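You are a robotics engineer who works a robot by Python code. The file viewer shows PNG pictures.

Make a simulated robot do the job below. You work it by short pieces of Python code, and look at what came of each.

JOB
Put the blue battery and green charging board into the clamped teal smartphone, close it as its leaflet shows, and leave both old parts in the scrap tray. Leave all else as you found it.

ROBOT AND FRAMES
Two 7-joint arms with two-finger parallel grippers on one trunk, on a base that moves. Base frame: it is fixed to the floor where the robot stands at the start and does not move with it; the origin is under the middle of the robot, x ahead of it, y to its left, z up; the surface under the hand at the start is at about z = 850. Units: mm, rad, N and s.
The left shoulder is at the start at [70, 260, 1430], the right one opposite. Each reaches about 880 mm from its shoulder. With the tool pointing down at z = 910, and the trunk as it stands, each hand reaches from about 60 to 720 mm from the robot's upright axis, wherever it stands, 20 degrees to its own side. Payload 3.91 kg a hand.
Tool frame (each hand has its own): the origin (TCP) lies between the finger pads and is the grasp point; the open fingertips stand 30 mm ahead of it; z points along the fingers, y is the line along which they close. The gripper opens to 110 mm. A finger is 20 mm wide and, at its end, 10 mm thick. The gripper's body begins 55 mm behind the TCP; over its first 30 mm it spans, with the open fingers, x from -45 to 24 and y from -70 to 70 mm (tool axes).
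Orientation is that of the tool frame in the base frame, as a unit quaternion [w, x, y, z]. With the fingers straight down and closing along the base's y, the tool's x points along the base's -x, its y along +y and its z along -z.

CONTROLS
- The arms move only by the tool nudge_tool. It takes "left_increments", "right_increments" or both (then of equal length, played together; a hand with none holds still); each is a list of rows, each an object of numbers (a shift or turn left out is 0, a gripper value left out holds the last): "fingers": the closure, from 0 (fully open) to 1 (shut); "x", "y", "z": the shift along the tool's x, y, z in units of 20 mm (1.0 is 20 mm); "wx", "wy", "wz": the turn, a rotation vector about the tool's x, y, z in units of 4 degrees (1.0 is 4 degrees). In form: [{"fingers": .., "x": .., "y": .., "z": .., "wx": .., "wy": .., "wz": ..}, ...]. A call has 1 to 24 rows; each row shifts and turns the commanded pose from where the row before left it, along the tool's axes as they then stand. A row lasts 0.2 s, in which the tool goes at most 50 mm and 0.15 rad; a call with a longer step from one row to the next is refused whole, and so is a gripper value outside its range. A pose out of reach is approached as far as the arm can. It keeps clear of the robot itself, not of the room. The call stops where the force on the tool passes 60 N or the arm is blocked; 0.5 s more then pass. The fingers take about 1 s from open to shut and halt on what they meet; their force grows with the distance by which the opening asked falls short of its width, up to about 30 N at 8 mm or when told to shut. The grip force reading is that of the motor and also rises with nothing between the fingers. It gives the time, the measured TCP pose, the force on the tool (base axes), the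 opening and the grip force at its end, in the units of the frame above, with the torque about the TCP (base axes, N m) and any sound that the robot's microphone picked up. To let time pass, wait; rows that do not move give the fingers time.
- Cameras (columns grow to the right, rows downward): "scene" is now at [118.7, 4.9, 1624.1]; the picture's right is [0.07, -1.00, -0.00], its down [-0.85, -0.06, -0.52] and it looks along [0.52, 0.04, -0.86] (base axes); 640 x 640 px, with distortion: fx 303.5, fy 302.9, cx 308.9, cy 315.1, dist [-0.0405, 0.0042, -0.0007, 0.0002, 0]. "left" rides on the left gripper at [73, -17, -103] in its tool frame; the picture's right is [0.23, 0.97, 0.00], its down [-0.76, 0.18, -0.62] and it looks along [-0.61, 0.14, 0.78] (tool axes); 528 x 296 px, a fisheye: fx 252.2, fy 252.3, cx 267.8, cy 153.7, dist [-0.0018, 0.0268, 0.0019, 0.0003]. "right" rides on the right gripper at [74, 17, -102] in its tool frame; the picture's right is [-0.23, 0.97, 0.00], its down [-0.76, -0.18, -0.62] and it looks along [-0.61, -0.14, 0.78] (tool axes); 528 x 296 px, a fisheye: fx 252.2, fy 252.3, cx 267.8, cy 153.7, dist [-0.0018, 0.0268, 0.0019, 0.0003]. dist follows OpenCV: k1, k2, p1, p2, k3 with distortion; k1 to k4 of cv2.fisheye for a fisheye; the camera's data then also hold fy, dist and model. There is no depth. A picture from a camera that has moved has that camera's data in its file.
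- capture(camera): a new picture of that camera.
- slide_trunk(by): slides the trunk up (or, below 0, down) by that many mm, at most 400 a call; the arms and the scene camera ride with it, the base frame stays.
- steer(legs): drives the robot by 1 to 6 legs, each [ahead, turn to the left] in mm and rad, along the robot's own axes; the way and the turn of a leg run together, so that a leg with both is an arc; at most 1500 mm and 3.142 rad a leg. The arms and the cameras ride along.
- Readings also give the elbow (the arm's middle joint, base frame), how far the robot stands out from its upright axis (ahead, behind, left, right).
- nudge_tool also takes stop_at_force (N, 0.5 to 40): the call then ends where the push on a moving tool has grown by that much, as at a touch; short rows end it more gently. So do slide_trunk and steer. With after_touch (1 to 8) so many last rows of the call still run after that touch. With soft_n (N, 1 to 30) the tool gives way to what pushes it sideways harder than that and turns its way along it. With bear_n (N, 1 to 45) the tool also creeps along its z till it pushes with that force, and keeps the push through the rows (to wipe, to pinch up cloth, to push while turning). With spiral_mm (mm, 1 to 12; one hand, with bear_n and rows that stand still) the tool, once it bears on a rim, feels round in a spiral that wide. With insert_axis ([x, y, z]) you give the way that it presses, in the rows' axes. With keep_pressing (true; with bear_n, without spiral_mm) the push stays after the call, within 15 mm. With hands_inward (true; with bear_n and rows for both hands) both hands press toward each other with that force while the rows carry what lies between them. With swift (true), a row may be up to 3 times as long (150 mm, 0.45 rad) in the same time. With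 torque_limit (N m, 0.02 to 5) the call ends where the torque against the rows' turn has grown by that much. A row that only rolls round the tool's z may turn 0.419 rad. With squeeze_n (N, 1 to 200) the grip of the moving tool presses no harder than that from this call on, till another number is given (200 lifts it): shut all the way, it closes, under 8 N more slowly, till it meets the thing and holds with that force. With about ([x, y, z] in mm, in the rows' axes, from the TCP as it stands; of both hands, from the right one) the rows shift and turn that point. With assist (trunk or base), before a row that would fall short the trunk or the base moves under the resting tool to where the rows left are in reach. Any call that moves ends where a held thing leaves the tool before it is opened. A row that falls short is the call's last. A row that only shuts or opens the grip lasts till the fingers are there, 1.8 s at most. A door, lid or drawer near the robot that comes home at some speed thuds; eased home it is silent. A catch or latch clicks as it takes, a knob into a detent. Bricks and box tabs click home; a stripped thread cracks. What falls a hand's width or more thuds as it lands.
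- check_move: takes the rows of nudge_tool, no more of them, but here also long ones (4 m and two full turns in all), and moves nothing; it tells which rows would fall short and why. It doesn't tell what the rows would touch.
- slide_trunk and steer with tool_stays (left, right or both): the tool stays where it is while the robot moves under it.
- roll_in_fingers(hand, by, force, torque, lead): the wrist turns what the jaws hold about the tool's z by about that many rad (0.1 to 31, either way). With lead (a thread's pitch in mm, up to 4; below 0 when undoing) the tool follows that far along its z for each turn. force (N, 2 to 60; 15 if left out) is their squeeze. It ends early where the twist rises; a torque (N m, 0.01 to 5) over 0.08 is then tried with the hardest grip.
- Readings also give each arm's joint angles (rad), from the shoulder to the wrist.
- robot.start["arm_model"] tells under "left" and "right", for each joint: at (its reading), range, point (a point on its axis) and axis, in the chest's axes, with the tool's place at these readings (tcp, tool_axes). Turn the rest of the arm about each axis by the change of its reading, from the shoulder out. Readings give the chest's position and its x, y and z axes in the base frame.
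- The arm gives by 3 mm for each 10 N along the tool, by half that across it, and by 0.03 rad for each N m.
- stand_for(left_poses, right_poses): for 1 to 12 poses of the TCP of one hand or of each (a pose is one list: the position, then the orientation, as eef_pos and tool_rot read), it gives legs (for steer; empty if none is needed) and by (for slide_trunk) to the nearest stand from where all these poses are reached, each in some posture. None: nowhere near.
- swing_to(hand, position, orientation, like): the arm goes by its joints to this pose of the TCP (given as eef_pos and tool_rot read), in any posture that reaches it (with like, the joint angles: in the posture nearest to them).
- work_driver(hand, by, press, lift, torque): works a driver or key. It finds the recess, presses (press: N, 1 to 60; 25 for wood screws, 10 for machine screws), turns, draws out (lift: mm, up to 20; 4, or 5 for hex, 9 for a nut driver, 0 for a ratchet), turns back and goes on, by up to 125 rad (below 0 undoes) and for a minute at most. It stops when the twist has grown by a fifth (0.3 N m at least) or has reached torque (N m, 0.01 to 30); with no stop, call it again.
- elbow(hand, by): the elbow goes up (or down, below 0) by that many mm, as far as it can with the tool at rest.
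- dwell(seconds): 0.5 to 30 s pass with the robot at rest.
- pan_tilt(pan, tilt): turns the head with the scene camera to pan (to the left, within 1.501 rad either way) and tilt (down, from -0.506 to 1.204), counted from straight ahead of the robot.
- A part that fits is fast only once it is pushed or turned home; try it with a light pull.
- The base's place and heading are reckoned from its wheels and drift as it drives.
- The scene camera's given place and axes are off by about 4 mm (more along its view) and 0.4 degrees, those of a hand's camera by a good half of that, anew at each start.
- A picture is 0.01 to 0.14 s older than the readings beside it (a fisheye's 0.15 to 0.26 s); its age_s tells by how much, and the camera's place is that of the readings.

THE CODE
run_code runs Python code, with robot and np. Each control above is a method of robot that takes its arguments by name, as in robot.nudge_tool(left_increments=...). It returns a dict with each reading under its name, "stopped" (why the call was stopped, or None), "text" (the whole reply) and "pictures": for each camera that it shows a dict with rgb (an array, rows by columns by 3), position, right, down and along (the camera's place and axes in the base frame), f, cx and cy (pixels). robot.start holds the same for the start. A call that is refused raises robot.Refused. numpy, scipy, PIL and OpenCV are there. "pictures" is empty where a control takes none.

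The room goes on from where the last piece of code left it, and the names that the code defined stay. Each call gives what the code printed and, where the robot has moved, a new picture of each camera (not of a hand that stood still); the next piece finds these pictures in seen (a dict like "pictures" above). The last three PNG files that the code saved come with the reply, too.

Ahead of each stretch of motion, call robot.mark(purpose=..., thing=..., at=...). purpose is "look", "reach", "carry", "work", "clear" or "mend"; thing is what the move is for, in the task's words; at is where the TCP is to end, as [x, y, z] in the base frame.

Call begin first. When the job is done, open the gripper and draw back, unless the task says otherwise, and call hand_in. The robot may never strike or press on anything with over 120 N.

Request:
begin()

```text
The code runs in /workdir/runs/start0.
time: 0.0
left_eef_pos: [579.3, 214.5, 994.2]
left_tool_rot: [-0.001, 0.0, 1.0, 0.0]
left_contact_force: [-0.7, 0.4, 1.0]
left_moment: [-0.01, -0.01, -0.01]
left_opening: 110.0
left_grip_force: 0.1
left_joint angles: [0.518, -0.11, 0.131, 1.377, -0.487, -1.922, 0.4]
left_elbow: [284.3, 224.8, 1119.5]
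right_eef_pos: [495.6, -286.7, 1069.1]
right_tool_rot: [0.0, 0.0, 1.0, 0.0]
right_contact_force: [-0.7, -0.5, -0.1]
right_moment: [0.03, 0.04, -0.02]
right_opening: 110.2
right_grip_force: 0.1
right_joint angles: [1.379, 0.703, -1.602, 1.773, -1.447, -0.175, 2.632]
right_elbow: [372.0, -478.0, 1372.8]
trunk travel left (down, up): [-940.0, 0.0]
robot x, y, heading: [-1.5, 3.9, 0.007]
stands out: [630.0, 284.0, 323.0, 550.0]
chest position: [-0.1, -0.2, 1430.1]
chest axes: [[1.0, 0.0, -0.0002], [0.0, 1.0, 0.0001], [0.0002, -0.0001, 1.0]]
head pan, tilt: [0.075, 1.028]
at 0 s; pictures: scene, right, left
```

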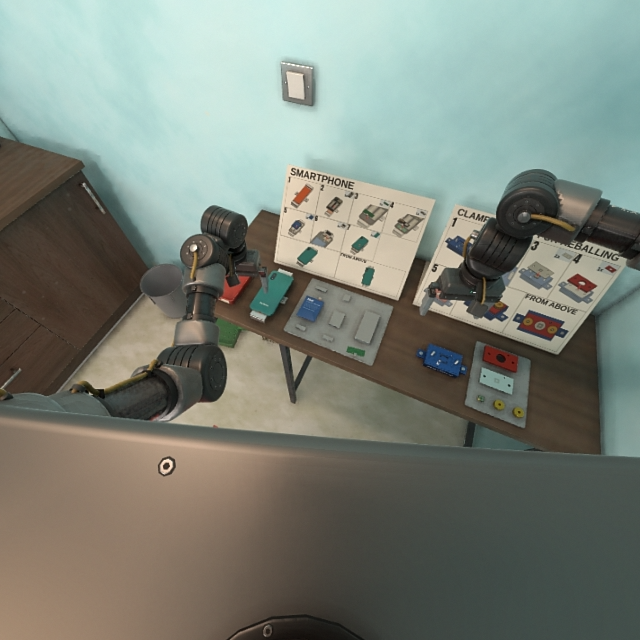

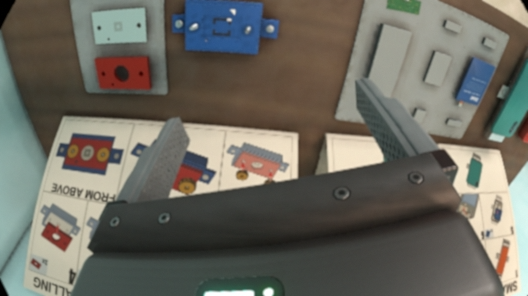

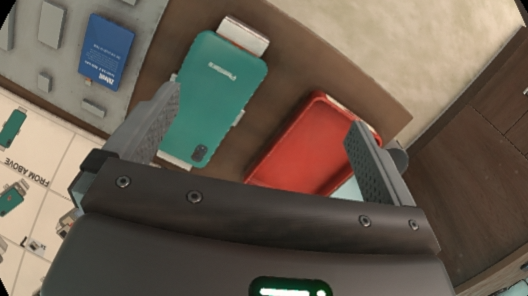

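```python
from PIL import Image
import cv2, os
print(os.getcwd())
print(robot.start.keys())
P=robot.start['pictures']
for k,v in P.items():
    print(k,{a:(b if a!='rgb' else b.shape) for a,b in v.items()})
def crop(img,box,s,name):
    im=Image.fromarray(img).crop(box); im=im.resize((im.width*s,im.height*s),Image.BICUBIC); im.save(name)
crop(P['scene']['rgb'],(265,155,445,310),6,'a.png')
crop(P['scene']['rgb'],(200,250,410,380),5,'b.png')
crop(P['left']['rgb'],(0,0,528,296),2,'c.png')
print(robot.start['arm_model'])
```

```text
/workdir/runs/start0
dict_keys(['stopped', 'text', 'time', 'left_eef_pos', 'left_tool_rot', 'left_contact_force', 'left_moment', 'left_opening', 'left_grip_force', 'left_joint angles', 'left_elbow', 'right_eef_pos', 'right_tool_rot', 'right_contact_force', 'right_moment', 'right_opening', 'right_grip_force', 'right_joint angles', 'right_elbow', 'trunk travel left (down, up)', 'robot x, y, heading', 'stands out', 'chest position', 'chest axes', 'head pan, tilt', 'pictures', 'arm_model'])
scene {'position': array([ 118.7,    4.9, 1624.1]), 'right': array([ 7.410e-02, -9.972e-01, -1.000e-04]), 'down': array([-0.854 , -0.0634, -0.5164]), 'along': array([ 0.515 ,  0.0384, -0.8564]), 'f': 303.5, 'cx': 308.9, 'cy': 315.1, 'fy': 302.9, 'dist': array([-0.0405,  0.0042, -0.0007,  0.0002,  0.    ]), 'model': 'radial', 'age_s': 0.048, 'rgb': (640, 640, 3)}
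right {'position': array([ 423. , -268.8, 1171.8]), 'right': array([ 0.2276,  0.9737, -0.0014]), 'down': array([ 0.7629, -0.1775,  0.6216]), 'along': array([ 0.6051, -0.1426, -0.7833]), 'f': 252.2, 'cx': 267.8, 'cy': 153.7, 'fy': 252.3, 'dist': array([-0.0018,  0.0268,  0.0019,  0.0003]), 'model': 'fisheye', 'age_s': 0.25, 'rgb': (296, 528, 3)}
left {'position': array([ 506.6,  196.8, 1095.7]), 'right': array([-2.266e-01,  9.740e-01, -1.000e-04]), 'down': array([0.7613, 0.1771, 0.6239]), 'along': array([ 0.6076,  0.1413, -0.7815]), 'f': 252.2, 'cx': 267.8, 'cy': 153.7, 'fy': 252.3, 'dist': array([-0.0018,  0.0268,  0.0019,  0.0003]), 'model': 'fisheye', 'age_s': 0.19, 'rgb': (296, 528, 3)}
{'left': {'at': [0.51836, -0.1103, 0.13177, 1.37706, -0.48607, -1.92091, 0.4002], 'range': [[-1.15192, 2.96706], [-0.40143, 2.56563], [-2.56563, 2.56563], [0.03491, 2.51327], [-1.46608, 1.46608], [-2.00713, 2.00713], [-3.00197, 3.00197]], 'point': [[69.7, 187.9, 0.1], [69.7, 260.3, 0.1], [125.7, 247.8, -97.9], [283.1, 222.6, -311.7], [512.6, 243.3, -270.4], [579.7, 215.0, -243.8], [579.7, 215.0, -298.8]], 'axis': [[0.0, -1.0, 0.0001], [0.8685, 0.0, 0.4956], [-0.4926, 0.1102, 0.8633], [0.06, -0.9853, 0.16], [-0.3163, 0.1333, 0.9393], [-0.3893, -0.9211, -0.0004], [-0.0003, -0.0003, 1.0]], 'slides': [False, False, False, False, False, False, False], 'tcp': [579.7, 215.0, -433.8], 'tool_axes': [[-1.0, -0.0004, -0.0003], [-0.0004, 1.0, 0.0003], [0.0003, 0.0003, -1.0]]}, 'right': {'at': [1.37846, 0.70337, -1.60274, 1.77291, -1.44635, -0.17401, 2.63196], 'range': [[-1.15192, 2.96706], [-0.40143, 2.56563], [-2.56563, 2.56563], [0.03491, 2.51327], [-1.46608, 1.46608], [-2.00713, 2.00713], [-3.00197, 3.00197]], 'point': [[69.7, -187.7, 0.1], [69.7, -260.0, 0.1], [154.7, -333.4, -16.4], [372.5, -481.1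, -59.8], [507.2, -292.6, -93.6], [495.4, -286.1, -169.9], [495.4, -286.1, -224.9]], 'axis': [[0.0, -1.0, 0.0001], [-0.1909, -0.0001, -0.9816], [0.7486, -0.6468, -0.1455], [0.2111, 0.0245, 0.9772], [0.8596, -0.4806, -0.1737], [0.488, 0.8728, -0.0004], [-0.0006, -0.0001, -1.0]], 'slides': [False, False, False, False, False, False, False], 'tcp': [495.3, -286.1, -359.9], 'tool_axes': [[-1.0, 0.0001, 0.0006], [0.0001, 1.0, -0.0001], [-0.0006, -0.0001, -1.0]]}}
at 0 s; pictures: a.png, b.png, c.png
```

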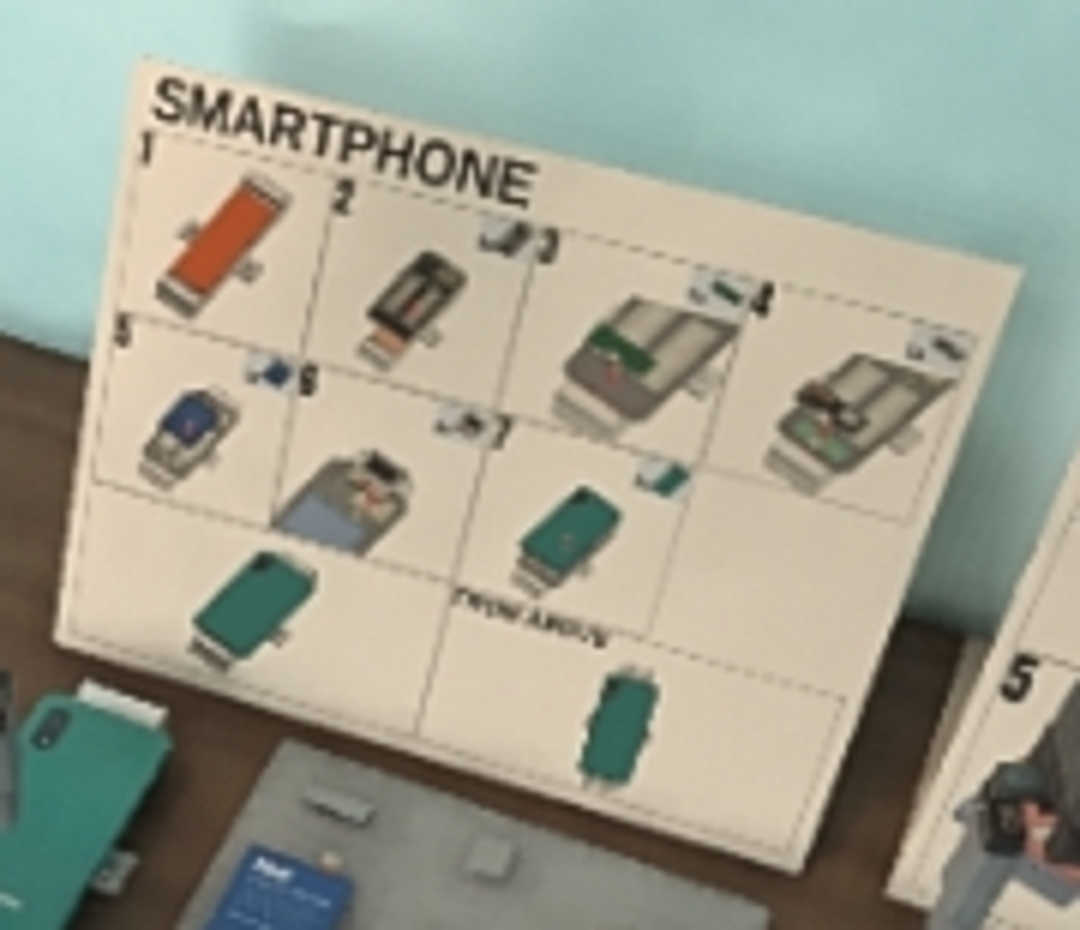

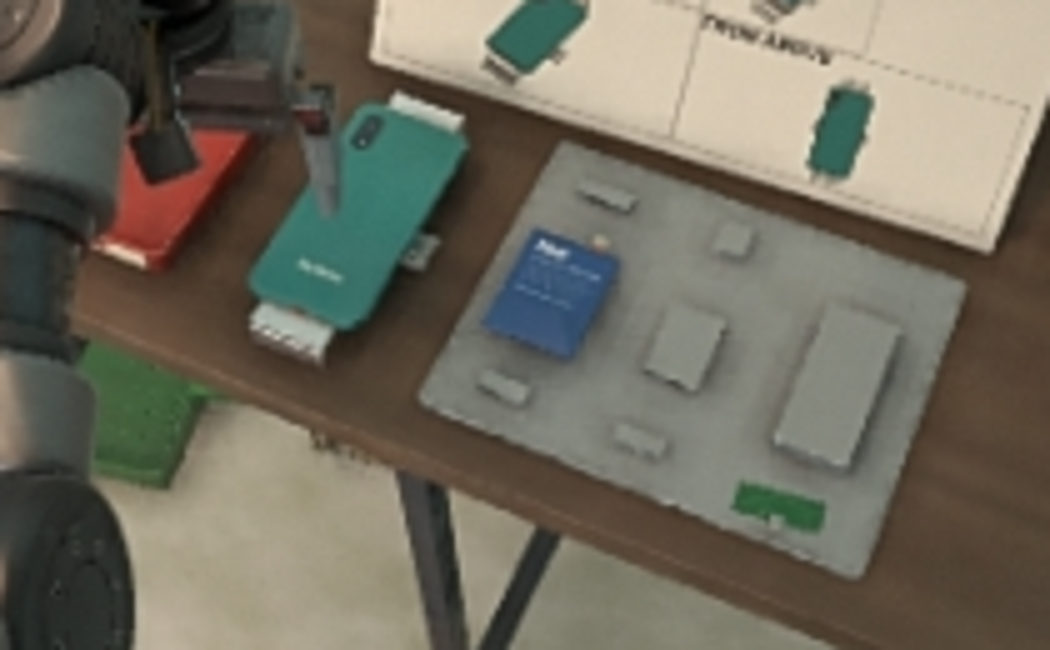

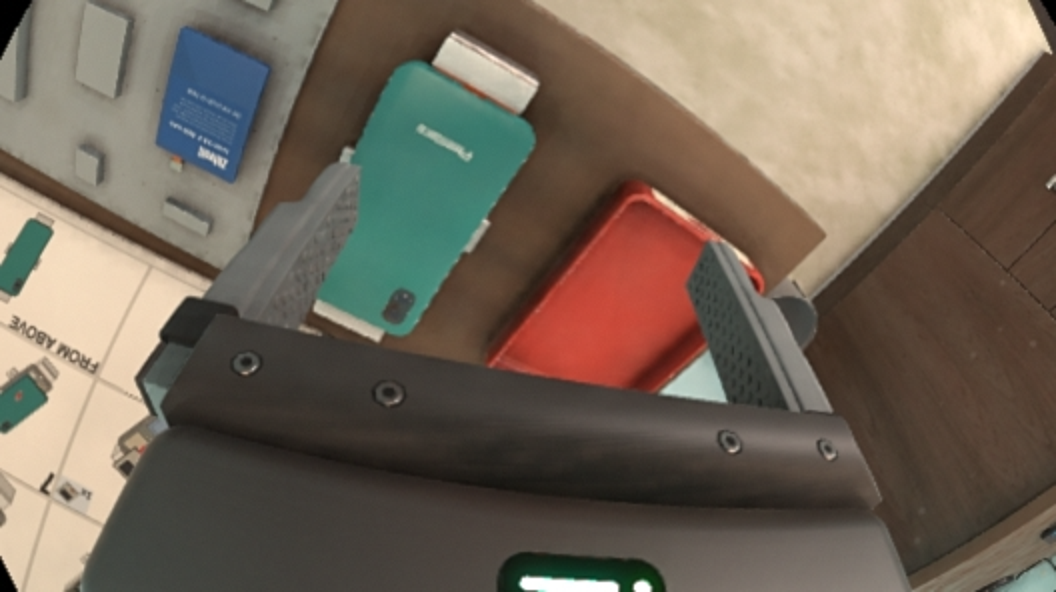

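```python
from scipy.spatial.transform import Rotation as Rot
def K(c): return np.array([[c['f'],0,c['cx']],[0,c['fy'],c['cy']],[0,0,1.]])
def Rc(c):
    R=np.array([c['right'],c['down'],c['along']],float).T
    u,s,vt=np.linalg.svd(R); return u@vt
def ray(c,uv):
    p=np.array(uv,float).reshape(-1,1,2)
    if c['model']=='fisheye': n=cv2.fisheye.undistortPoints(p,K(c),np.array(c['dist'],float))
    else: n=cv2.undistortPoints(p,K(c),np.array(c['dist'],float))
    n=n.reshape(-1,2); d=np.c_[n,np.ones(len(n))]@Rc(c).T
    return d/np.linalg.norm(d,axis=1,keepdims=True)
def onz(c,uv,z):
    d=ray(c,uv); o=np.array(c['position'],float)
    return o+d*((z-o[2])/d[:,2])[:,None]
def proj(c,X):
    X=np.array(X,float).reshape(-1,3); Y=(X-c['position'])@Rc(c)
    if c['model']=='fisheye':
        r=np.hypot(Y[:,0],Y[:,1]); th=np.arctan2(r,Y[:,2]); k=c['dist']
        td=th*(1+k[0]*th**2+k[1]*th**4+k[2]*th**6+k[3]*th**8); s=td/np.maximum(r,1e-9)
        return np.c_[c['f']*Y[:,0]*s+c['cx'],c['fy']*Y[:,1]*s+c['cy']]
    p,_=cv2.projectPoints(Y,np.zeros(3),np.zeros(3),K(c),np.array(c['dist'],float)); return p.reshape(-1,2)
def tri(obs):
    A=np.zeros((3,3));b=np.zeros(3)
    for c,uv in obs:
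        d=ray(c,uv)[0];M=np.eye(3)-np.outer(d,d);A+=M;b+=M@c['position']
    X=np.linalg.solve(A,b)
    return X,[np.round(proj(c,X)[0]-uv,1) for c,uv in obs]
def ortho(c,org,ex,ey,w,h,s,img=None):
    # picture of a plane: org + u*ex + v*ey, s px/mm
    u,v=np.meshgrid(np.arange(int(w*s))/s,np.arange(int(h*s))/s)
    X=np.array(org,float)+u[...,None]*np.array(ex,float)+v[...,None]*np.array(ey,float)
    p=proj(c,X.reshape(-1,3)).reshape(u.shape+(2,)).astype(np.float32)
    return cv2.remap(c['rgb'] if img is None else img,p[...,0],p[...,1],cv2.INTER_CUBIC)
def avg(cam,n=8):
    cs=[robot.capture(camera=cam)['pictures'][cam] for i in range(n)]
    c=dict(cs[-1]); c['rgb']=np.clip(np.mean([x['rgb'].astype(float) for x in cs],0)+.5,0,255).astype(np.uint8); return c
S0=avg('scene',10); L0=avg('left',6); R0=avg('right',6)
def grid(im,org,ex,ey,s,step=50):
    im=im.copy()
    return im
o=ortho(S0,[900,500,850],[0,-1,0],[-1,0,0],1200,700,1.2)
for y in range(-700,501,100):
    u=int((500-y)*1.2); cv2.line(o,(u,0),(u,o.shape[0]),(255,255,0),1); cv2.putText(o,str(y),(u+2,12),0,0.45,(255,0,0),1)
for x in range(200,901,100):
    v=int((900-x)*1.2); cv2.line(o,(0,v),(o.shape[1],v),(255,255,0),1); cv2.putText(o,str(x),(2,v-2),0,0.45,(255,0,0),1)
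Image.fromarray(o).save('a.png')
crop(S0['rgb'],(265,155,445,310),7,'b.png')
crop(R0['rgb'],(0,0,528,296),3,'c.png')
```

```text
at 0 s; pictures: a.png, b.png, c.png
```

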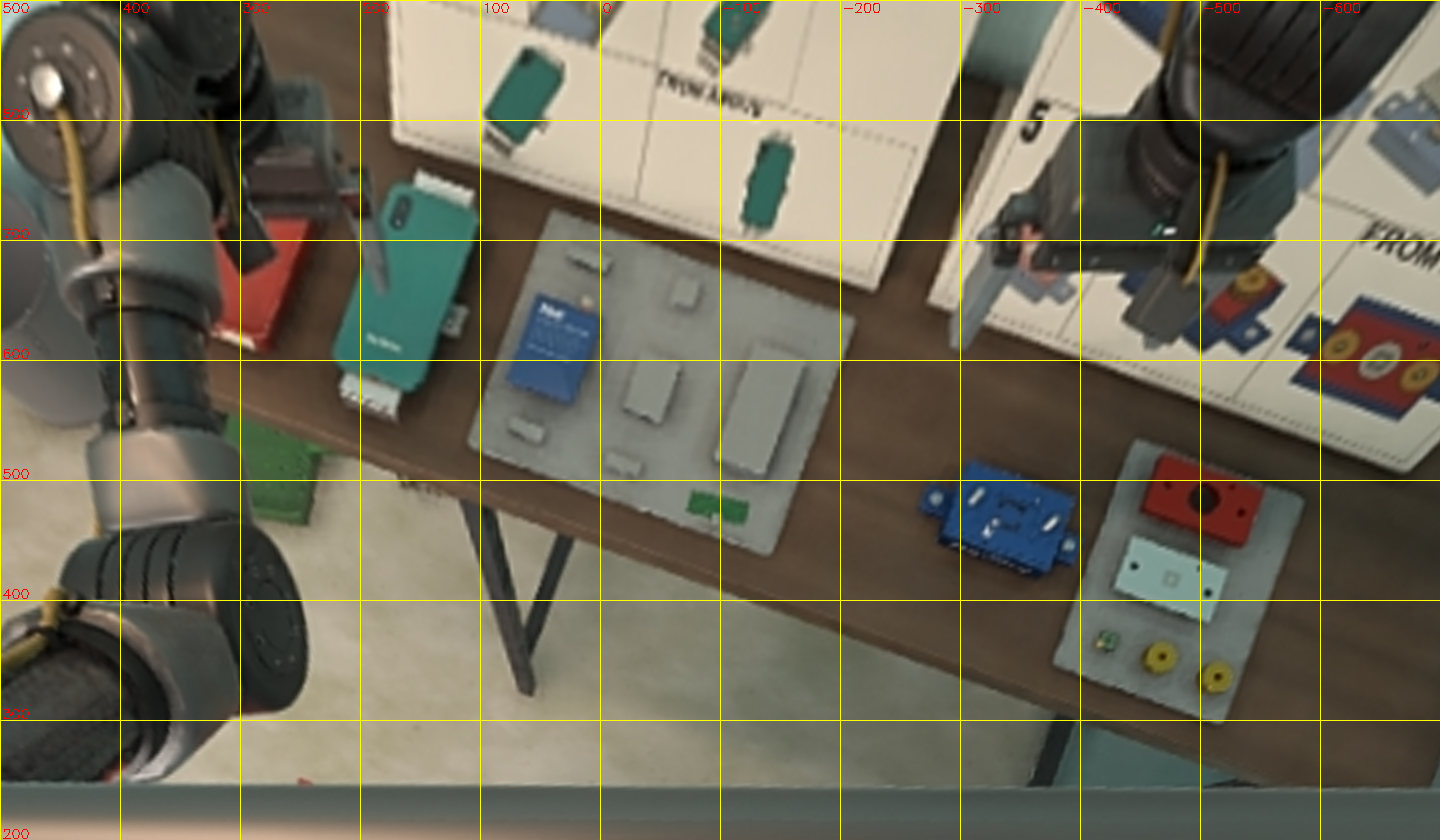

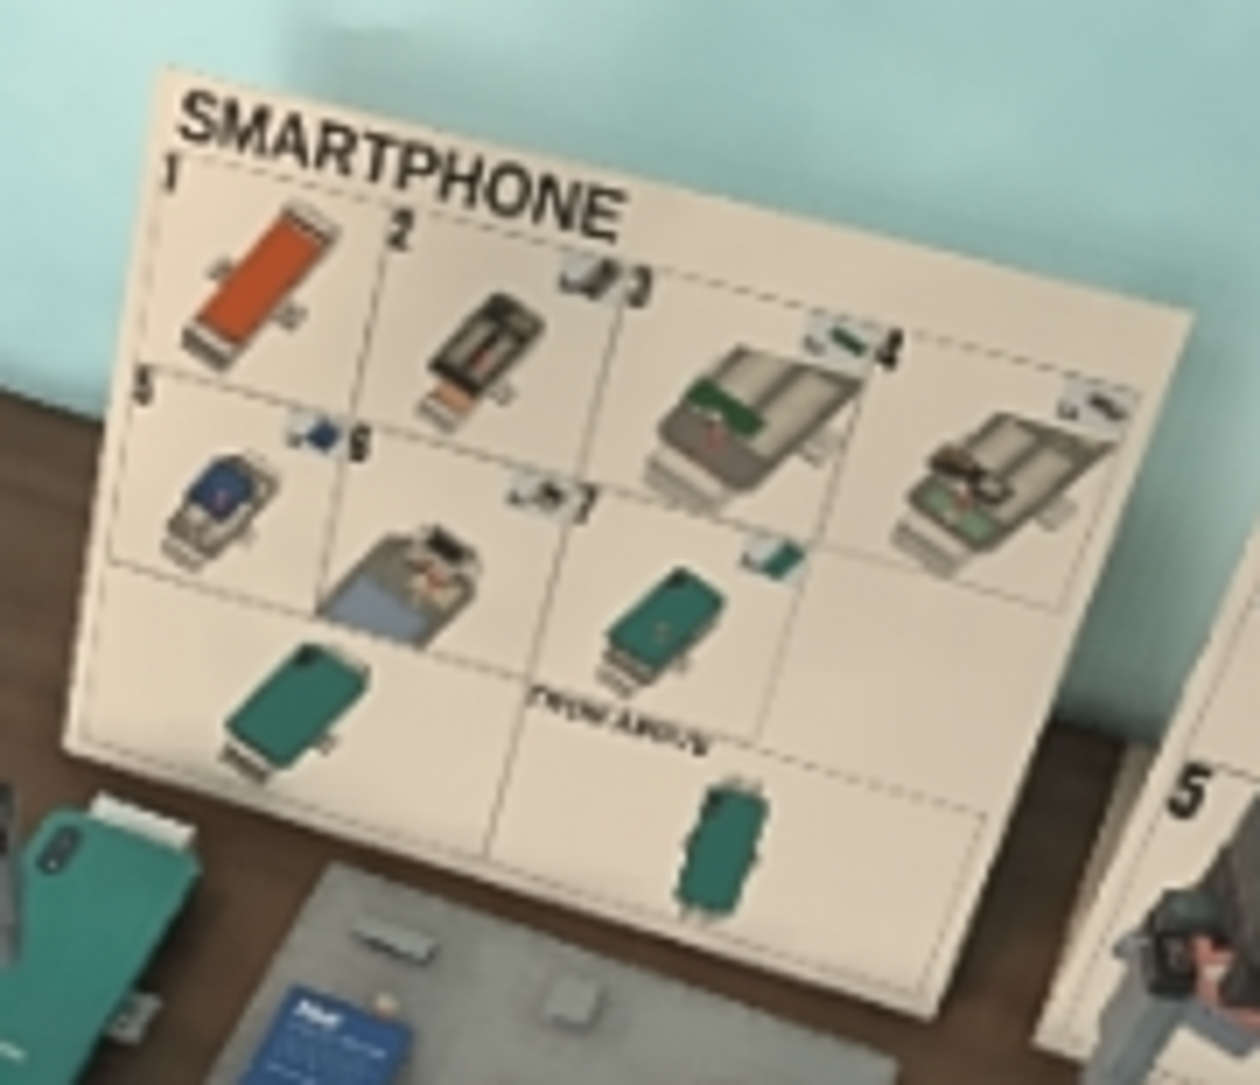

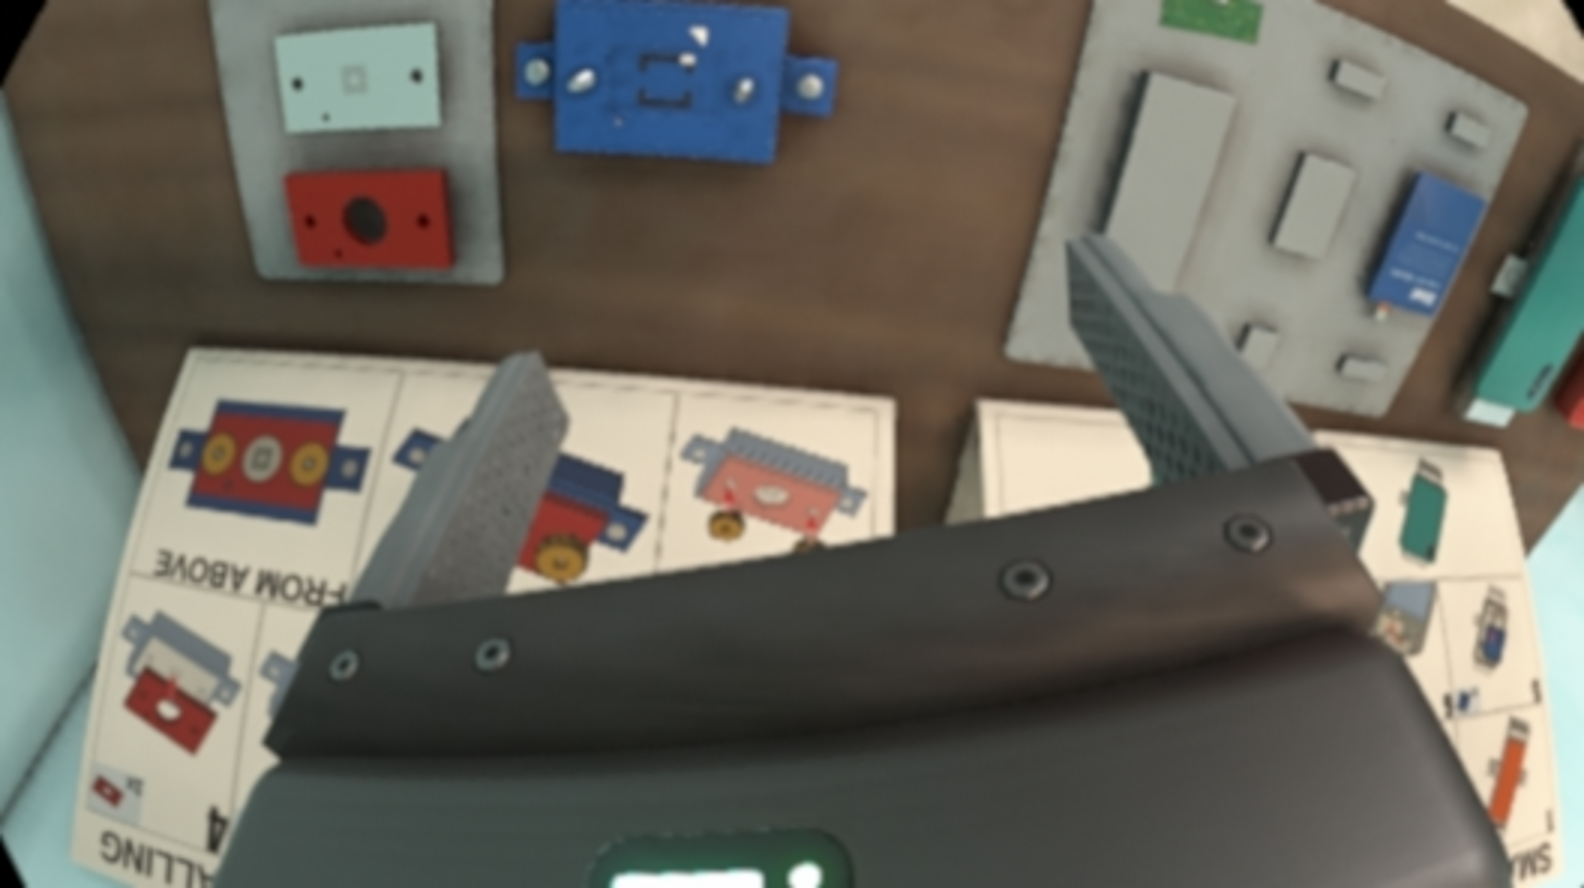

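```python
def cp(p,off,s): return np.array([(p[0]+.5)/s-.5+off[0],(p[1]+.5)/s-.5+off[1]])
lf=[cp(p,(265,155),7) for p in [(165,65),(1195,315),(935,1020),(63,750)]]
BL=onz(S0,lf[3],850)[0];BR=onz(S0,lf[2],850)[0]
e=(BR-BL)/np.linalg.norm(BR-BL);print(BL,BR,np.linalg.norm(BR-BL),np.degrees(np.arctan2(e[1],e[0])))
def on_plane(c,uv,p0,n):
    d=ray(c,uv)[0];o=c['position'];return o+d*((p0-o)@n)/(d@n)
TL=on_plane(S0,lf[0],BL,e);TR=on_plane(S0,lf[1],BR,e);print(TL,TR,np.linalg.norm(TL-BL),np.linalg.norm(TR-BR))
def view(c,box,s,name=None,step=10):
    im=Image.fromarray(c['rgb']).crop(box); im=np.array(im.resize((im.width*s,im.height*s),Image.BICUBIC))
    for u in range((box[0]//step+1)*step,box[2],step):
        x=int((u-box[0]+.5)*s); cv2.line(im,(x,0),(x,6),(255,255,0),1)
        if u%(2*step)==0: cv2.putText(im,str(u),(x-12,18),0,0.4,(255,255,0),1)
    for v in range((box[1]//step+1)*step,box[3],step):
        y=int((v-box[1]+.5)*s); cv2.line(im,(0,y),(6,y),(255,255,0),1)
        if v%(2*step)==0: cv2.putText(im,str(v),(8,y+4),0,0.4,(255,255,0),1)
    if name: Image.fromarray(im).save(name)
    return im
view(S0,(210,260,400,375),8,'a.png')
view(L0,(0,0,400,200),4,'b.png')
view(R0,(330,0,528,160),6,'c.png')
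```

```text
[783.41149406 172.67614452 850.        ] [ 657.72050141 -230.51115647  850.        ] 422.32478652272897 -107.31452453872302
[ 934.19735066  125.6696442  1107.05805542] [ 817.31702701 -280.26432497 1099.83911592] 301.7032142318845 300.6094020523962
at 0 s; pictures: a.png, b.png, c.png
```

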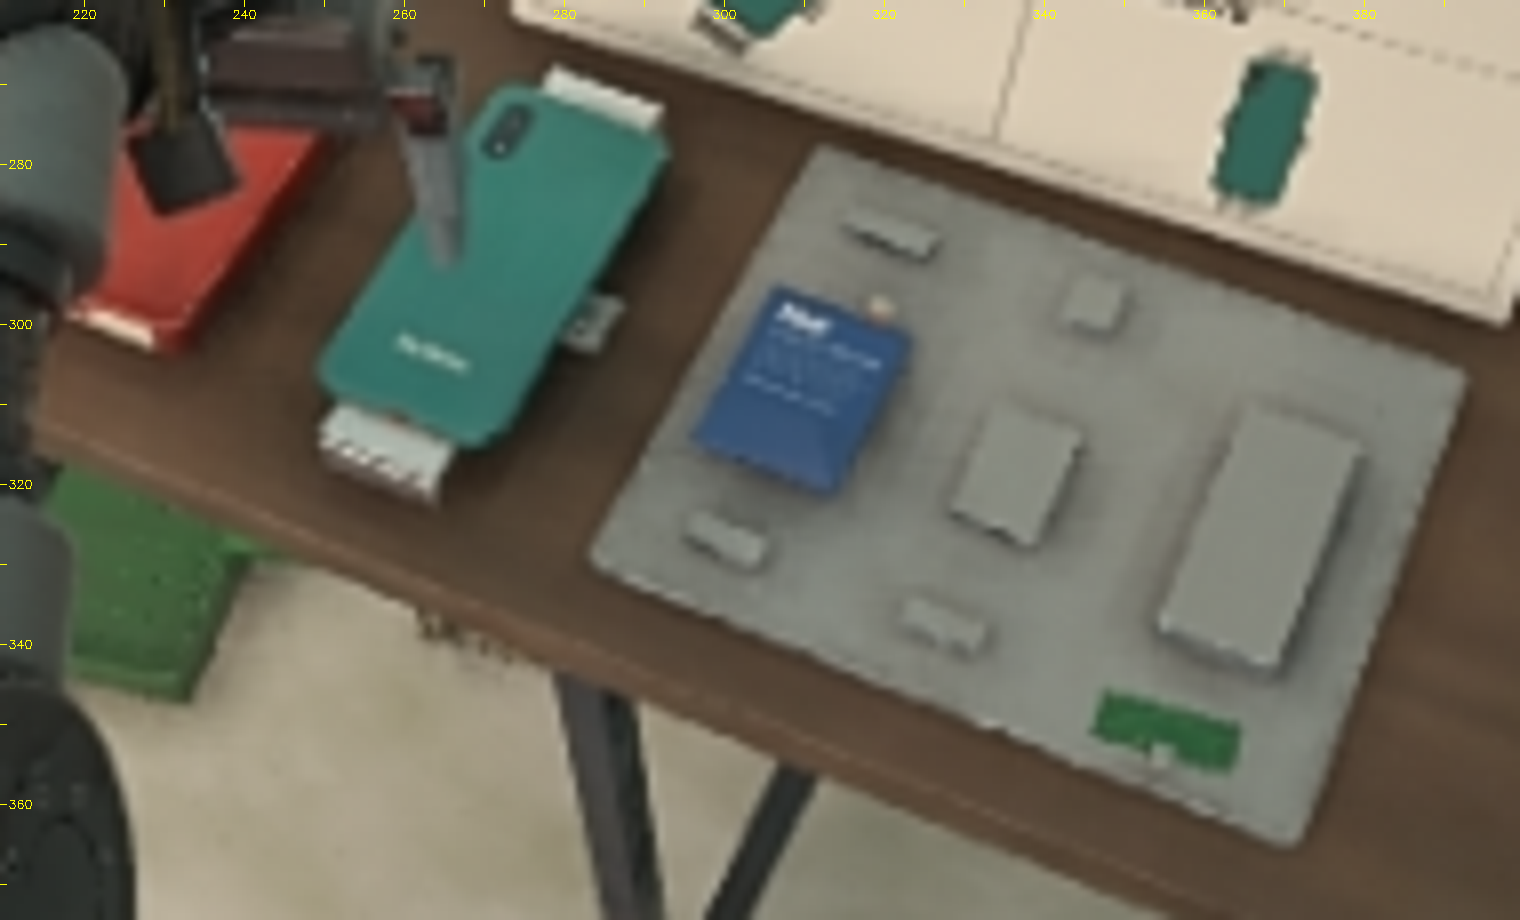

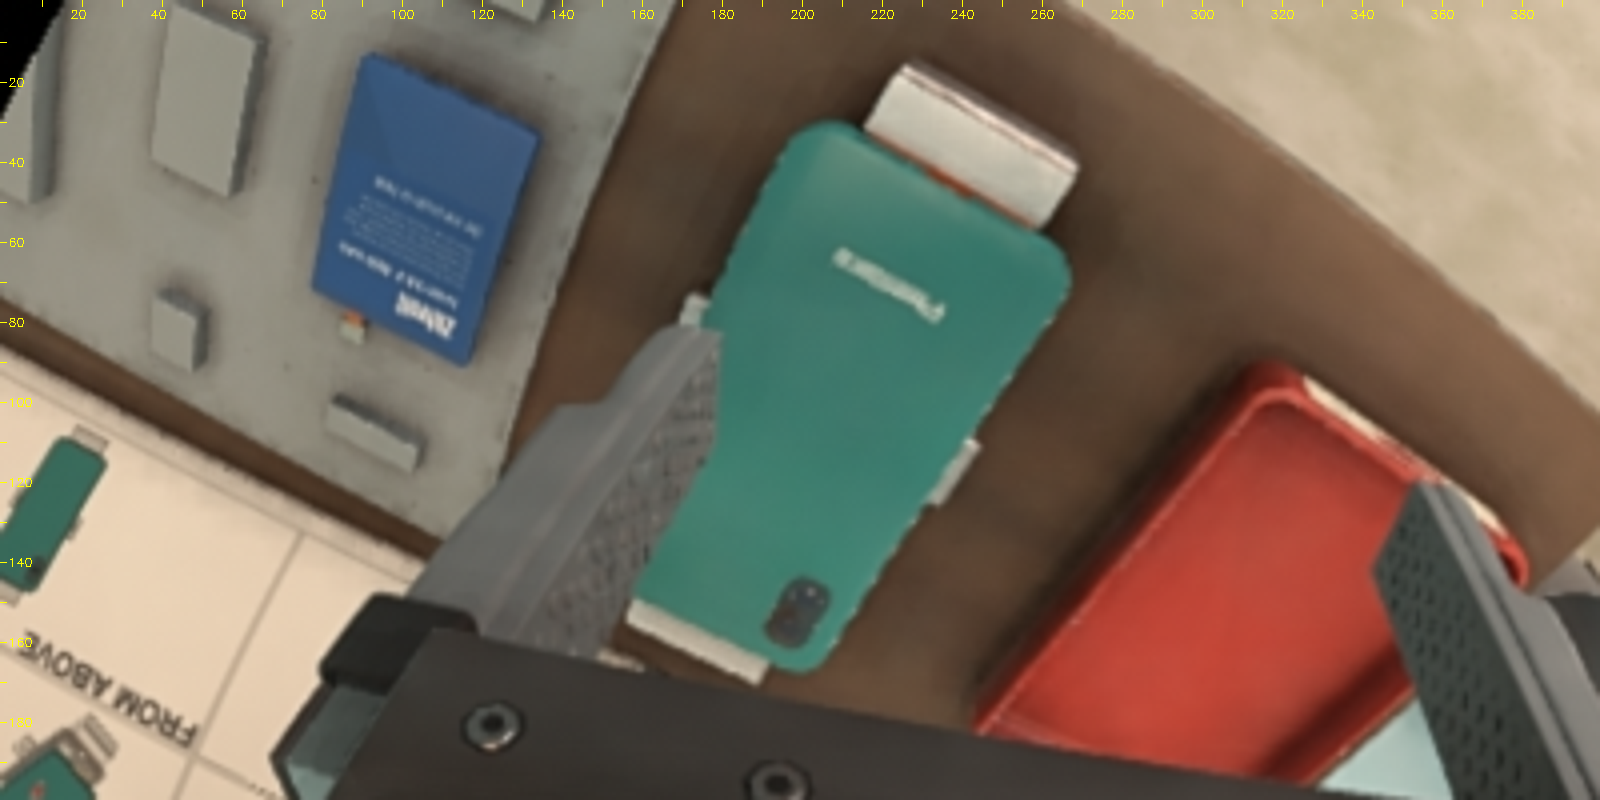

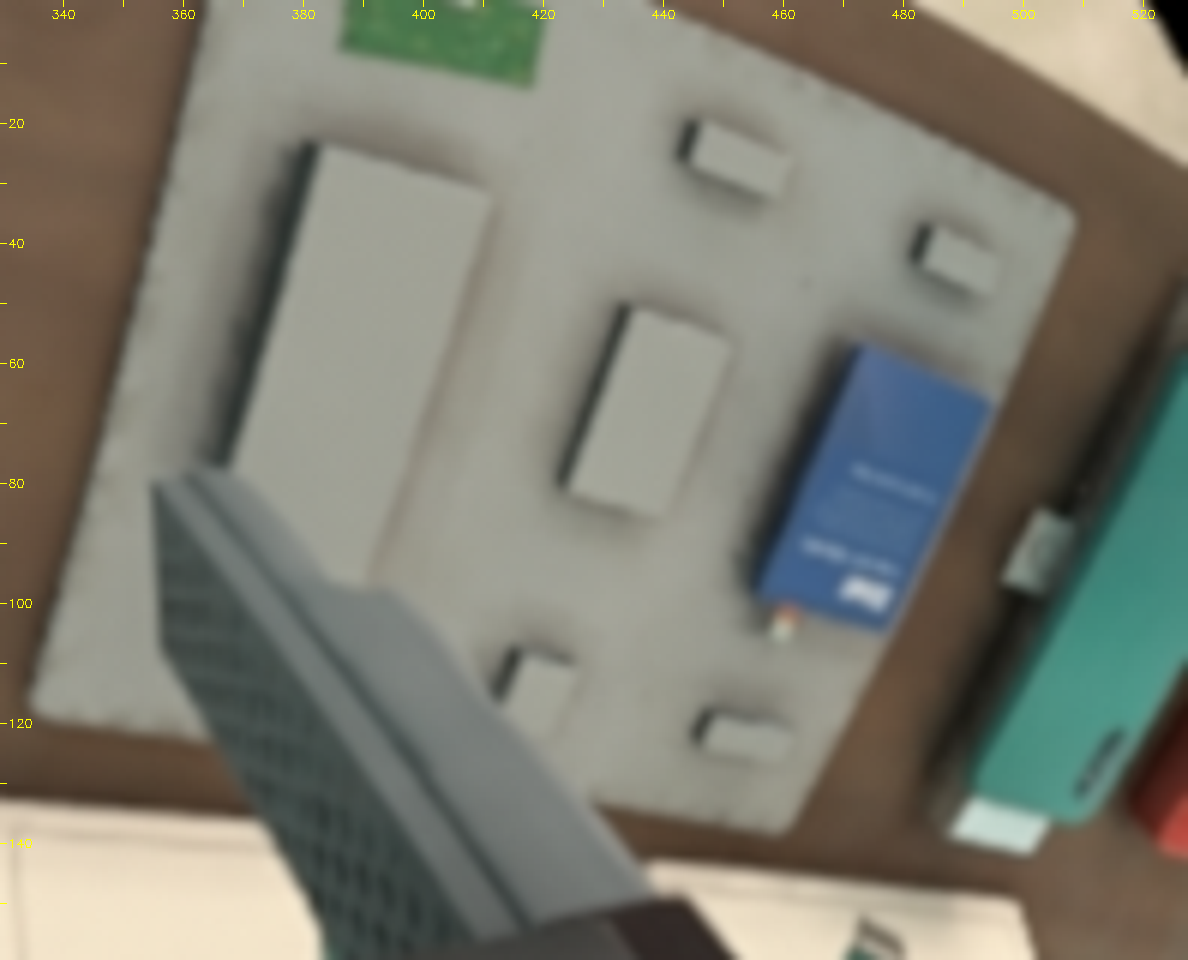

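```python
def s_(p): return (S0,cp(p,(210,260),8))
def l_(p): return (L0,cp(p,(0,0),4))
def r_(p): return (R0,cp(p,(330,0),6))
np.set_printoptions(precision=1,suppress=True,linewidth=160)
feat={
'bat near-right':[s_((836,492)),l_((366,52)),r_((866,342))],
'bat near-left':[s_((692,440)),l_((542,130)),r_((995,402))],
'bat far-left':[s_((778,286)),l_((468,367)),r_((888,633))],
'bat far-right':[s_((914,335)),l_((312,289)),r_((763,596))],
'bat plug':[s_((880,303)),l_((353,333)),r_((783,629))],
'mat far-left':[s_((820,143)),r_((790,834))],
'mat near-left':[s_((587,562)),r_((1077,210))],
'mat far-right':[s_((1470,372)),r_((28,712))],
'phone cam':[s_((507,131)),l_((797,612)),r_((1101,764))],
'logo':[s_((432,354)),l_((889,285))],
'midrest nr':[s_((1032,542)),l_((168,2)),r_((632,303))],
'midrest fl':[s_((1001,402)),l_((229,197)),r_((662,521))],
'midrest fr':[s_((1083,428)),l_((151,160)),r_((568,487))],
'bigrest nr':[s_((1277,667)),r_((318,142))],
'bigrest nl':[s_((1159,622)),r_((494,193))],
'board fr':[s_((1243,726)),r_((338,48))],
'board fl':[s_((1102,688)),r_((535,88))],
'jaw far l':[s_((553,66)),l_((759,683)),r_((1030,855))],
'jaw far r':[s_((664,104)),l_((625,617)),r_((947,835))],
}
for k,v in feat.items(): print(k,*tri(v))
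```

```text
bat near-right [554.2  23.1 860.2] [array([-0.2,  1.4]), array([-1. ,  1.4]), array([0.5, 1.6])]
bat near-left [573.   76.8 860.1] [array([-0.1,  1.2]), array([-0.9,  2.4]), array([0.5, 0.6])]
bat far-left [643.3  51.3 860.4] [array([-0.3,  1.3]), array([-0.9,  2. ]), array([0. , 0.9])]
bat far-right [623.9  -1.7 861.5] [array([-0.2,  1.3]), array([-0.7,  1.9]), array([0.2, 1. ])]
bat plug [637.8  10.9 859.5] [array([0.1, 1.6]), array([-0.3,  2.1]), array([0.5, 1.4])]
mat far-left [721.5  40.1 851.8] [array([-0.2,  0.9]), array([0.1, 1.5])]
mat near-left [524.9 109.9 850. ] [array([0.2, 1.3]), array([0.7, 2.2])]
mat far-right [ 631.8 -213.9  849.6] [array([-0.,  1.]), array([0.5, 2. ])]
phone cam [699.8 160.  872.9] [array([0.3, 1.5]), array([0.5, 2.4]), array([0.2, 0.9])]
logo [590.4 173.4 884.6] [array([-0.3,  0.4]), array([-1.3,  1.3])]
midrest nr [540.9 -50.3 856.2] [array([0.4, 1.5]), array([-0.1,  1.3]), array([1.3, 1.8])]
midrest fl [600.  -35.9 855.5] [array([-0.1,  1.4]), array([-0.8,  2.3]), array([0.4, 0.9])]
midrest fr [588.6 -66.7 856.3] [array([-0.1,  1.9]), array([-0.7,  1.8]), array([0.8, 2.2])]
bigrest nr [ 495.3 -136.1  862.1] [array([0.4, 1.2]), array([1.5, 2.3])]
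bigrest nl [509.5 -94.6 863.6] [array([0.3, 1.1]), array([1.1, 2.1])]
board fr [ 476.8 -125.6  852.3] [array([0.5, 1.1]), array([1.5, 2.1])]
board fl [488.6 -76.3 851.3] [array([0.3, 1. ]), array([1.1, 1.9])]
jaw far l [739.4 147.7 865.9] [array([0.3, 1.5]), array([0.4, 2.8]), array([0. , 0.5])]
jaw far r [723.5 101.6 864.4] [array([0.2, 1.7]), array([0.2, 2.9]), array([0.1, 0.8])]
at 0 s; pictures: none, as the robot has not moved
```

```python
def q2R(q): return Rot.from_quat([q[1],q[2],q[3],q[0]]).as_matrix()
def R2q(R):
    q=Rot.from_matrix(R).as_quat(); return [q[3],q[0],q[1],q[2]]
RD=np.diag([-1.,1,-1])
def Rdown(yaw,pitch=0,roll=0):
    # yaw about base z (deg); pitch>0 tips the fingers forward
    return Rot.from_euler('z',yaw,degrees=True).as_matrix()@Rot.from_euler('y',-pitch,degrees=True).as_matrix()@Rot.from_euler('x',roll,degrees=True).as_matrix()@RD
ST={'r':robot.start}
def pose(h='left'):
    r=ST['r']; return np.array(r[h+'_eef_pos'],float),q2R(r[h+'_tool_rot'])
def ypr(R):
    a=Rot.from_matrix(R@RD.T).as_euler('ZYX',degrees=True); return np.array([a[0],-a[1],a[2]])
def rows_from(poses,p0,R0,fing=None):
    rows=[];p,R=p0,R0
    for i,(p1,R1) in enumerate(poses):
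        d=R.T@(p1-p)/20; w=Rot.from_matrix(R.T@R1).as_rotvec()/np.radians(4)
        row=dict(x=float(d[0]),y=float(d[1]),z=float(d[2]),wx=float(w[0]),wy=float(w[1]),wz=float(w[2]))
        if fing is not None and fing[i] is not None: row['fingers']=float(fing[i])
        rows.append(row);p,R=p1,R1
    return rows
def path(p0,R0,wps,vmax=38,wmax=0.11,blend=25,nmin=2):
    # wps: list of (pos,R); rounded corners, eased at both ends
    Ps=[np.array(p0,float)]+[np.array(w[0],float) for w in wps]; Rs=[R0]+[w[1] for w in wps]
    pts=[];rv=[]
    for i in range(len(wps)):
        w=Rot.from_matrix(Rs[i].T@Rs[i+1]).as_rotvec()
        L=max(np.linalg.norm(Ps[i+1]-Ps[i]),np.linalg.norm(w)/wmax*vmax,1e-3); n=max(int(np.ceil(L)),1)
        for t in np.arange(n)/n:
            pts.append(Ps[i]+(Ps[i+1]-Ps[i])*t); rv.append(Rot.from_matrix(R0.T@Rs[i]@Rot.from_rotvec(w*t).as_matrix()).as_rotvec())
    pts.append(Ps[-1]);rv.append(Rot.from_matrix(R0.T@Rs[-1]).as_rotvec())
    A=np.c_[np.array(pts),np.array(rv)];N=len(A);B=A.copy()
    if len(wps)>1:
        for i in range(N):
            k=min(blend,i,N-1-i); B[i]=A[i-k:i+k+1].mean(0)
    n=max(nmin,int(np.ceil((N-1)/vmax))+(2 if N>vmax else 1)); n=min(n,24)
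    v=np.ones(n)
    if n>=5: v[0]=v[-1]=.35; v[1]=v[-2]=.75
    elif n>=3: v[0]=v[-1]=.55
    s=np.cumsum(v)/v.sum()*(N-1)
    out=[]
    for t in s:
        b=np.array([np.interp(t,np.arange(N),B[:,j]) for j in range(6)])
        out.append((b[:3],R0@Rot.from_rotvec(b[3:]).as_matrix()))
    return out
def show(r,h='left'):
    R=q2R(r[h+'_tool_rot'])
    print('t',r['time'],'pos',np.array(r[h+'_eef_pos']),'ypr',np.round(ypr(R),2).tolist(),'F',r[h+'_contact_force'],'M',r[h+'_moment'],'open',r[h+'_opening'],'grip',r[h+'_grip_force'],'stopped',r['stopped'])
    for l in r['text'].split('\n'):
        if not any(l.startswith(k) for k in ['time','left_','right_','trunk travel','robot x','stands out','chest','head pan']): print('   |',l)
def chk(wps,h='left'):
    p,R=pose(h); rows=rows_from([(np.array(a,float),b) for a,b in wps],p,R)
    r=robot.check_move(**{h+'_increments':rows}); print(r['text'])
YAW=-19.5
test=[([747,-21,1082],Rdown(-17,36)),([650,155,960],Rdown(YAW)),([705,125,895],Rdown(YAW)),([590,175,895],Rdown(YAW)),([680,300,900],Rdown(YAW)),([480,-100,885],Rdown(YAW)),([650,-70,885],Rdown(YAW)),([675,10,885],Rdown(YAW))]
chk(test)
print(robot.stand_for(left_poses=[list(map(float,a))+R2q(b) for a,b in test])['text'])
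```

```text
left hand would fall short: row 3, 4, 5, 6, 7, 8 (row 3: the arm is stretched; short by 47.0 mm and 0.0 rad; the last pose is in reach with the trunk moved by -150.0 mm; with assist the robot looks for a place from which the rows are in reach)
legs: [[0.0, -0.588], [270.4, 0.0], [0.0, 0.588]]
by: 0.0
at 0 s; pictures: scene
```

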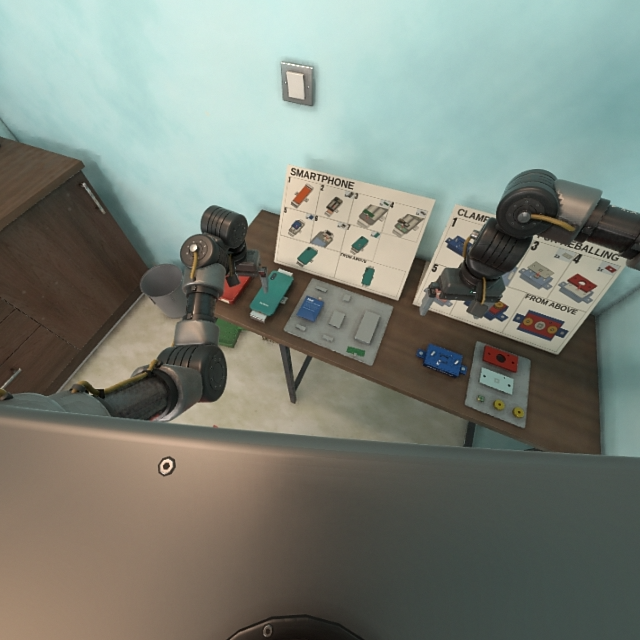

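```python
U=np.array([np.cos(np.radians(YAW)),np.sin(np.radians(YAW)),0]);V=np.array([-U[1],U[0],0])
def uv(X): X=np.array(X,float); return np.array([X@U,X@V,X[2]])
for n,p,z in [('table right end',(598,390),850),('table far right',(596,318),850),('table near edge',(400,392),850),('near edge2',(520,440),850),('left leg foot',(293,402),0),('green thing',(232,346),0),('red thing',(215,427),0),('right leg',(468,445),0),('right leg top',(472,423),780),('bin',(172,317),0),('table far left',(262,210),850)]:
    X=onz(S0,p,z)[0];print(n,X,uv(X))
view(S0,(400,250,640,480),4,'a.png')
```

```text
table right end [ 406.7 -749.9  850. ] [ 633.7 -571.1  850. ]
table far right [ 638.3 -838.7  850. ] [ 881.6 -577.5  850. ]
table near edge [ 368.6 -213.7  850. ] [418.8 -78.4 850. ]
near edge2 [ 266.9 -499.5  850. ] [ 418.3 -381.8  850. ]
left leg foot [547.  122.2   0. ] [474.8 297.8   0. ]
green thing [848.7 514.7   0. ] [628.2 768.5   0. ]
red thing [386.5 510.2   0. ] [194. 610.   0.]
right leg [ 390.4 -778.5    0. ] [ 627.8 -603.5    0. ]
right leg top [ 317.5 -423.5  780. ] [ 440.6 -293.2  780. ]
bin [1017.5  933.8    0. ] [ 647.4 1219.8    0. ]
table far left [1036.   251.5  850. ] [892.6 582.9 850. ]
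at 0 s; pictures: a.png
```

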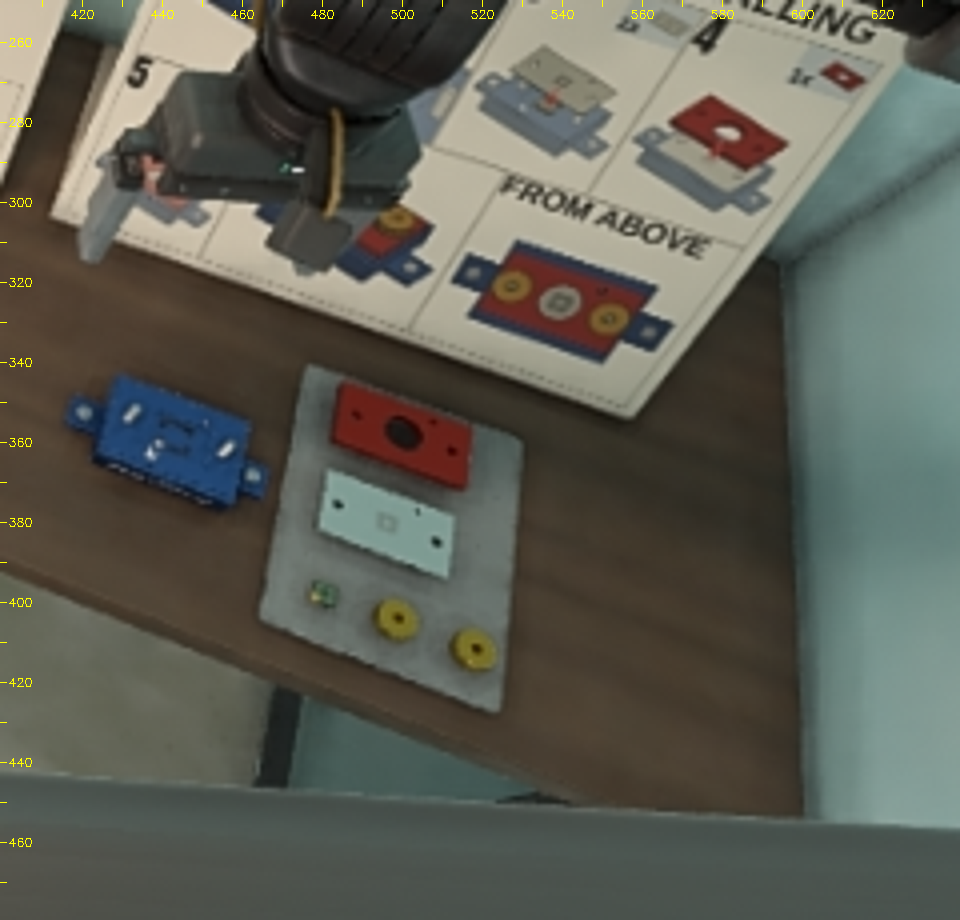

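```python
robot.mark(purpose='reach',thing='teal smartphone',at=[729,85,994])
r=robot.steer(legs=[[120,-0.2]]);ST['r']=r;show(r);print(r['text'])
```

```text
t 1.9 pos [728.1  85.3 997.2] ypr [-11.36, -0.0, 0.0] F [-0.8, -0.5, -1.2] M [-0.01, -0.04, 0.0] open 110.0 grip 0.1 stopped None
time: 1.9
left_eef_pos: [728.1, 85.3, 997.2]
left_tool_rot: [0.0, 0.099, 0.995, 0.0]
left_contact_force: [-0.8, -0.5, -1.2]
left_moment: [-0.01, -0.04, 0.0]
left_opening: 110.0
left_grip_force: 0.1
left_joint angles: [0.518, -0.11, 0.133, 1.377, -0.485, -1.922, 0.4]
left_elbow: [441.1, 152.5, 1119.5]
right_eef_pos: [545.5, -388.9, 1071.2]
right_tool_rot: [0.001, 0.099, 0.995, 0.0]
right_contact_force: [-0.6, -0.5, 0.6]
right_moment: [0.0, -0.05, -0.01]
right_opening: 110.2
right_grip_force: 0.1
right_joint angles: [1.379, 0.703, -1.602, 1.773, -1.447, -0.173, 2.63]
right_elbow: [388.8, -556.3, 1372.5]
trunk travel left (down, up): [-940.0, 0.0]
robot x, y, heading: [121.5, -6.5, -0.199]
stands out: [628.0, 284.0, 323.0, 550.0]
chest position: [116.4, -11.4, 1430.5]
chest axes: [[0.9803, -0.1976, 0.0018], [0.1976, 0.9803, -0.0003], [-0.0017, 0.0006, 1.0]]
head pan, tilt: [0.075, 1.028]
at 2 s; pictures: scene, right, left
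```

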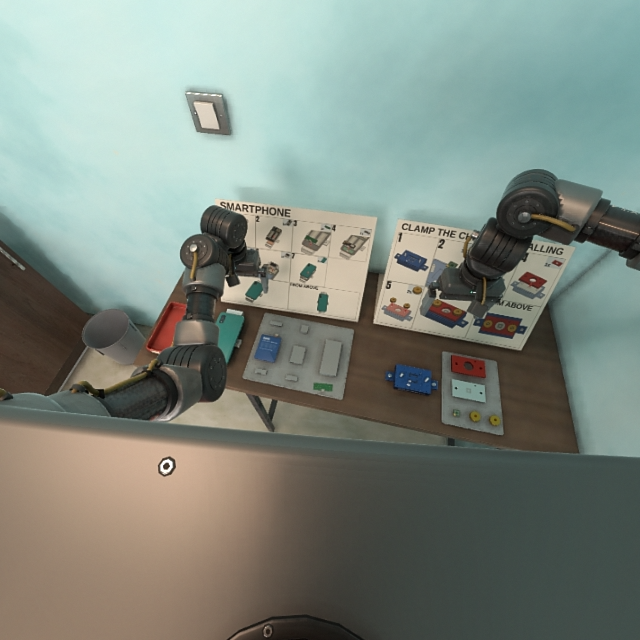

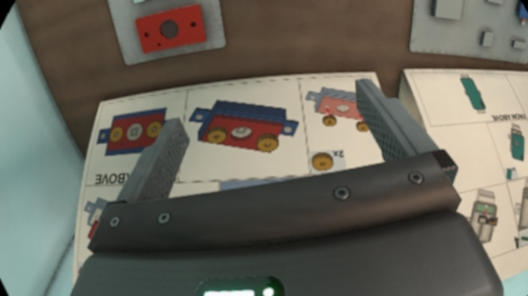

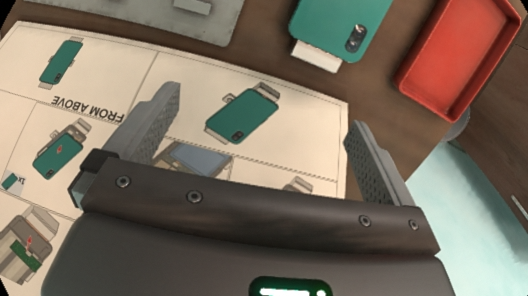

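```python
S1=avg('scene',10); L1=avg('left',6); R1=avg('right',6)
ex=(BR-BL)/np.linalg.norm(BR-BL); ey=((BL-TL)+(BR-TR)); ey/=np.linalg.norm(ey); LO=BL-ey*300
nL=np.cross(ey,ex);print(nL*100)
for c,n in [(S1,'a'),(L1,'b'),(R1,'c')]:
    Image.fromarray(ortho(c,LO-10*ex,ex,ey,440,310,3)).save(n+'.png')
```

```text
[-80.4  25.1  54. ]
at 2 s; pictures: a.png, b.png, c.png
```

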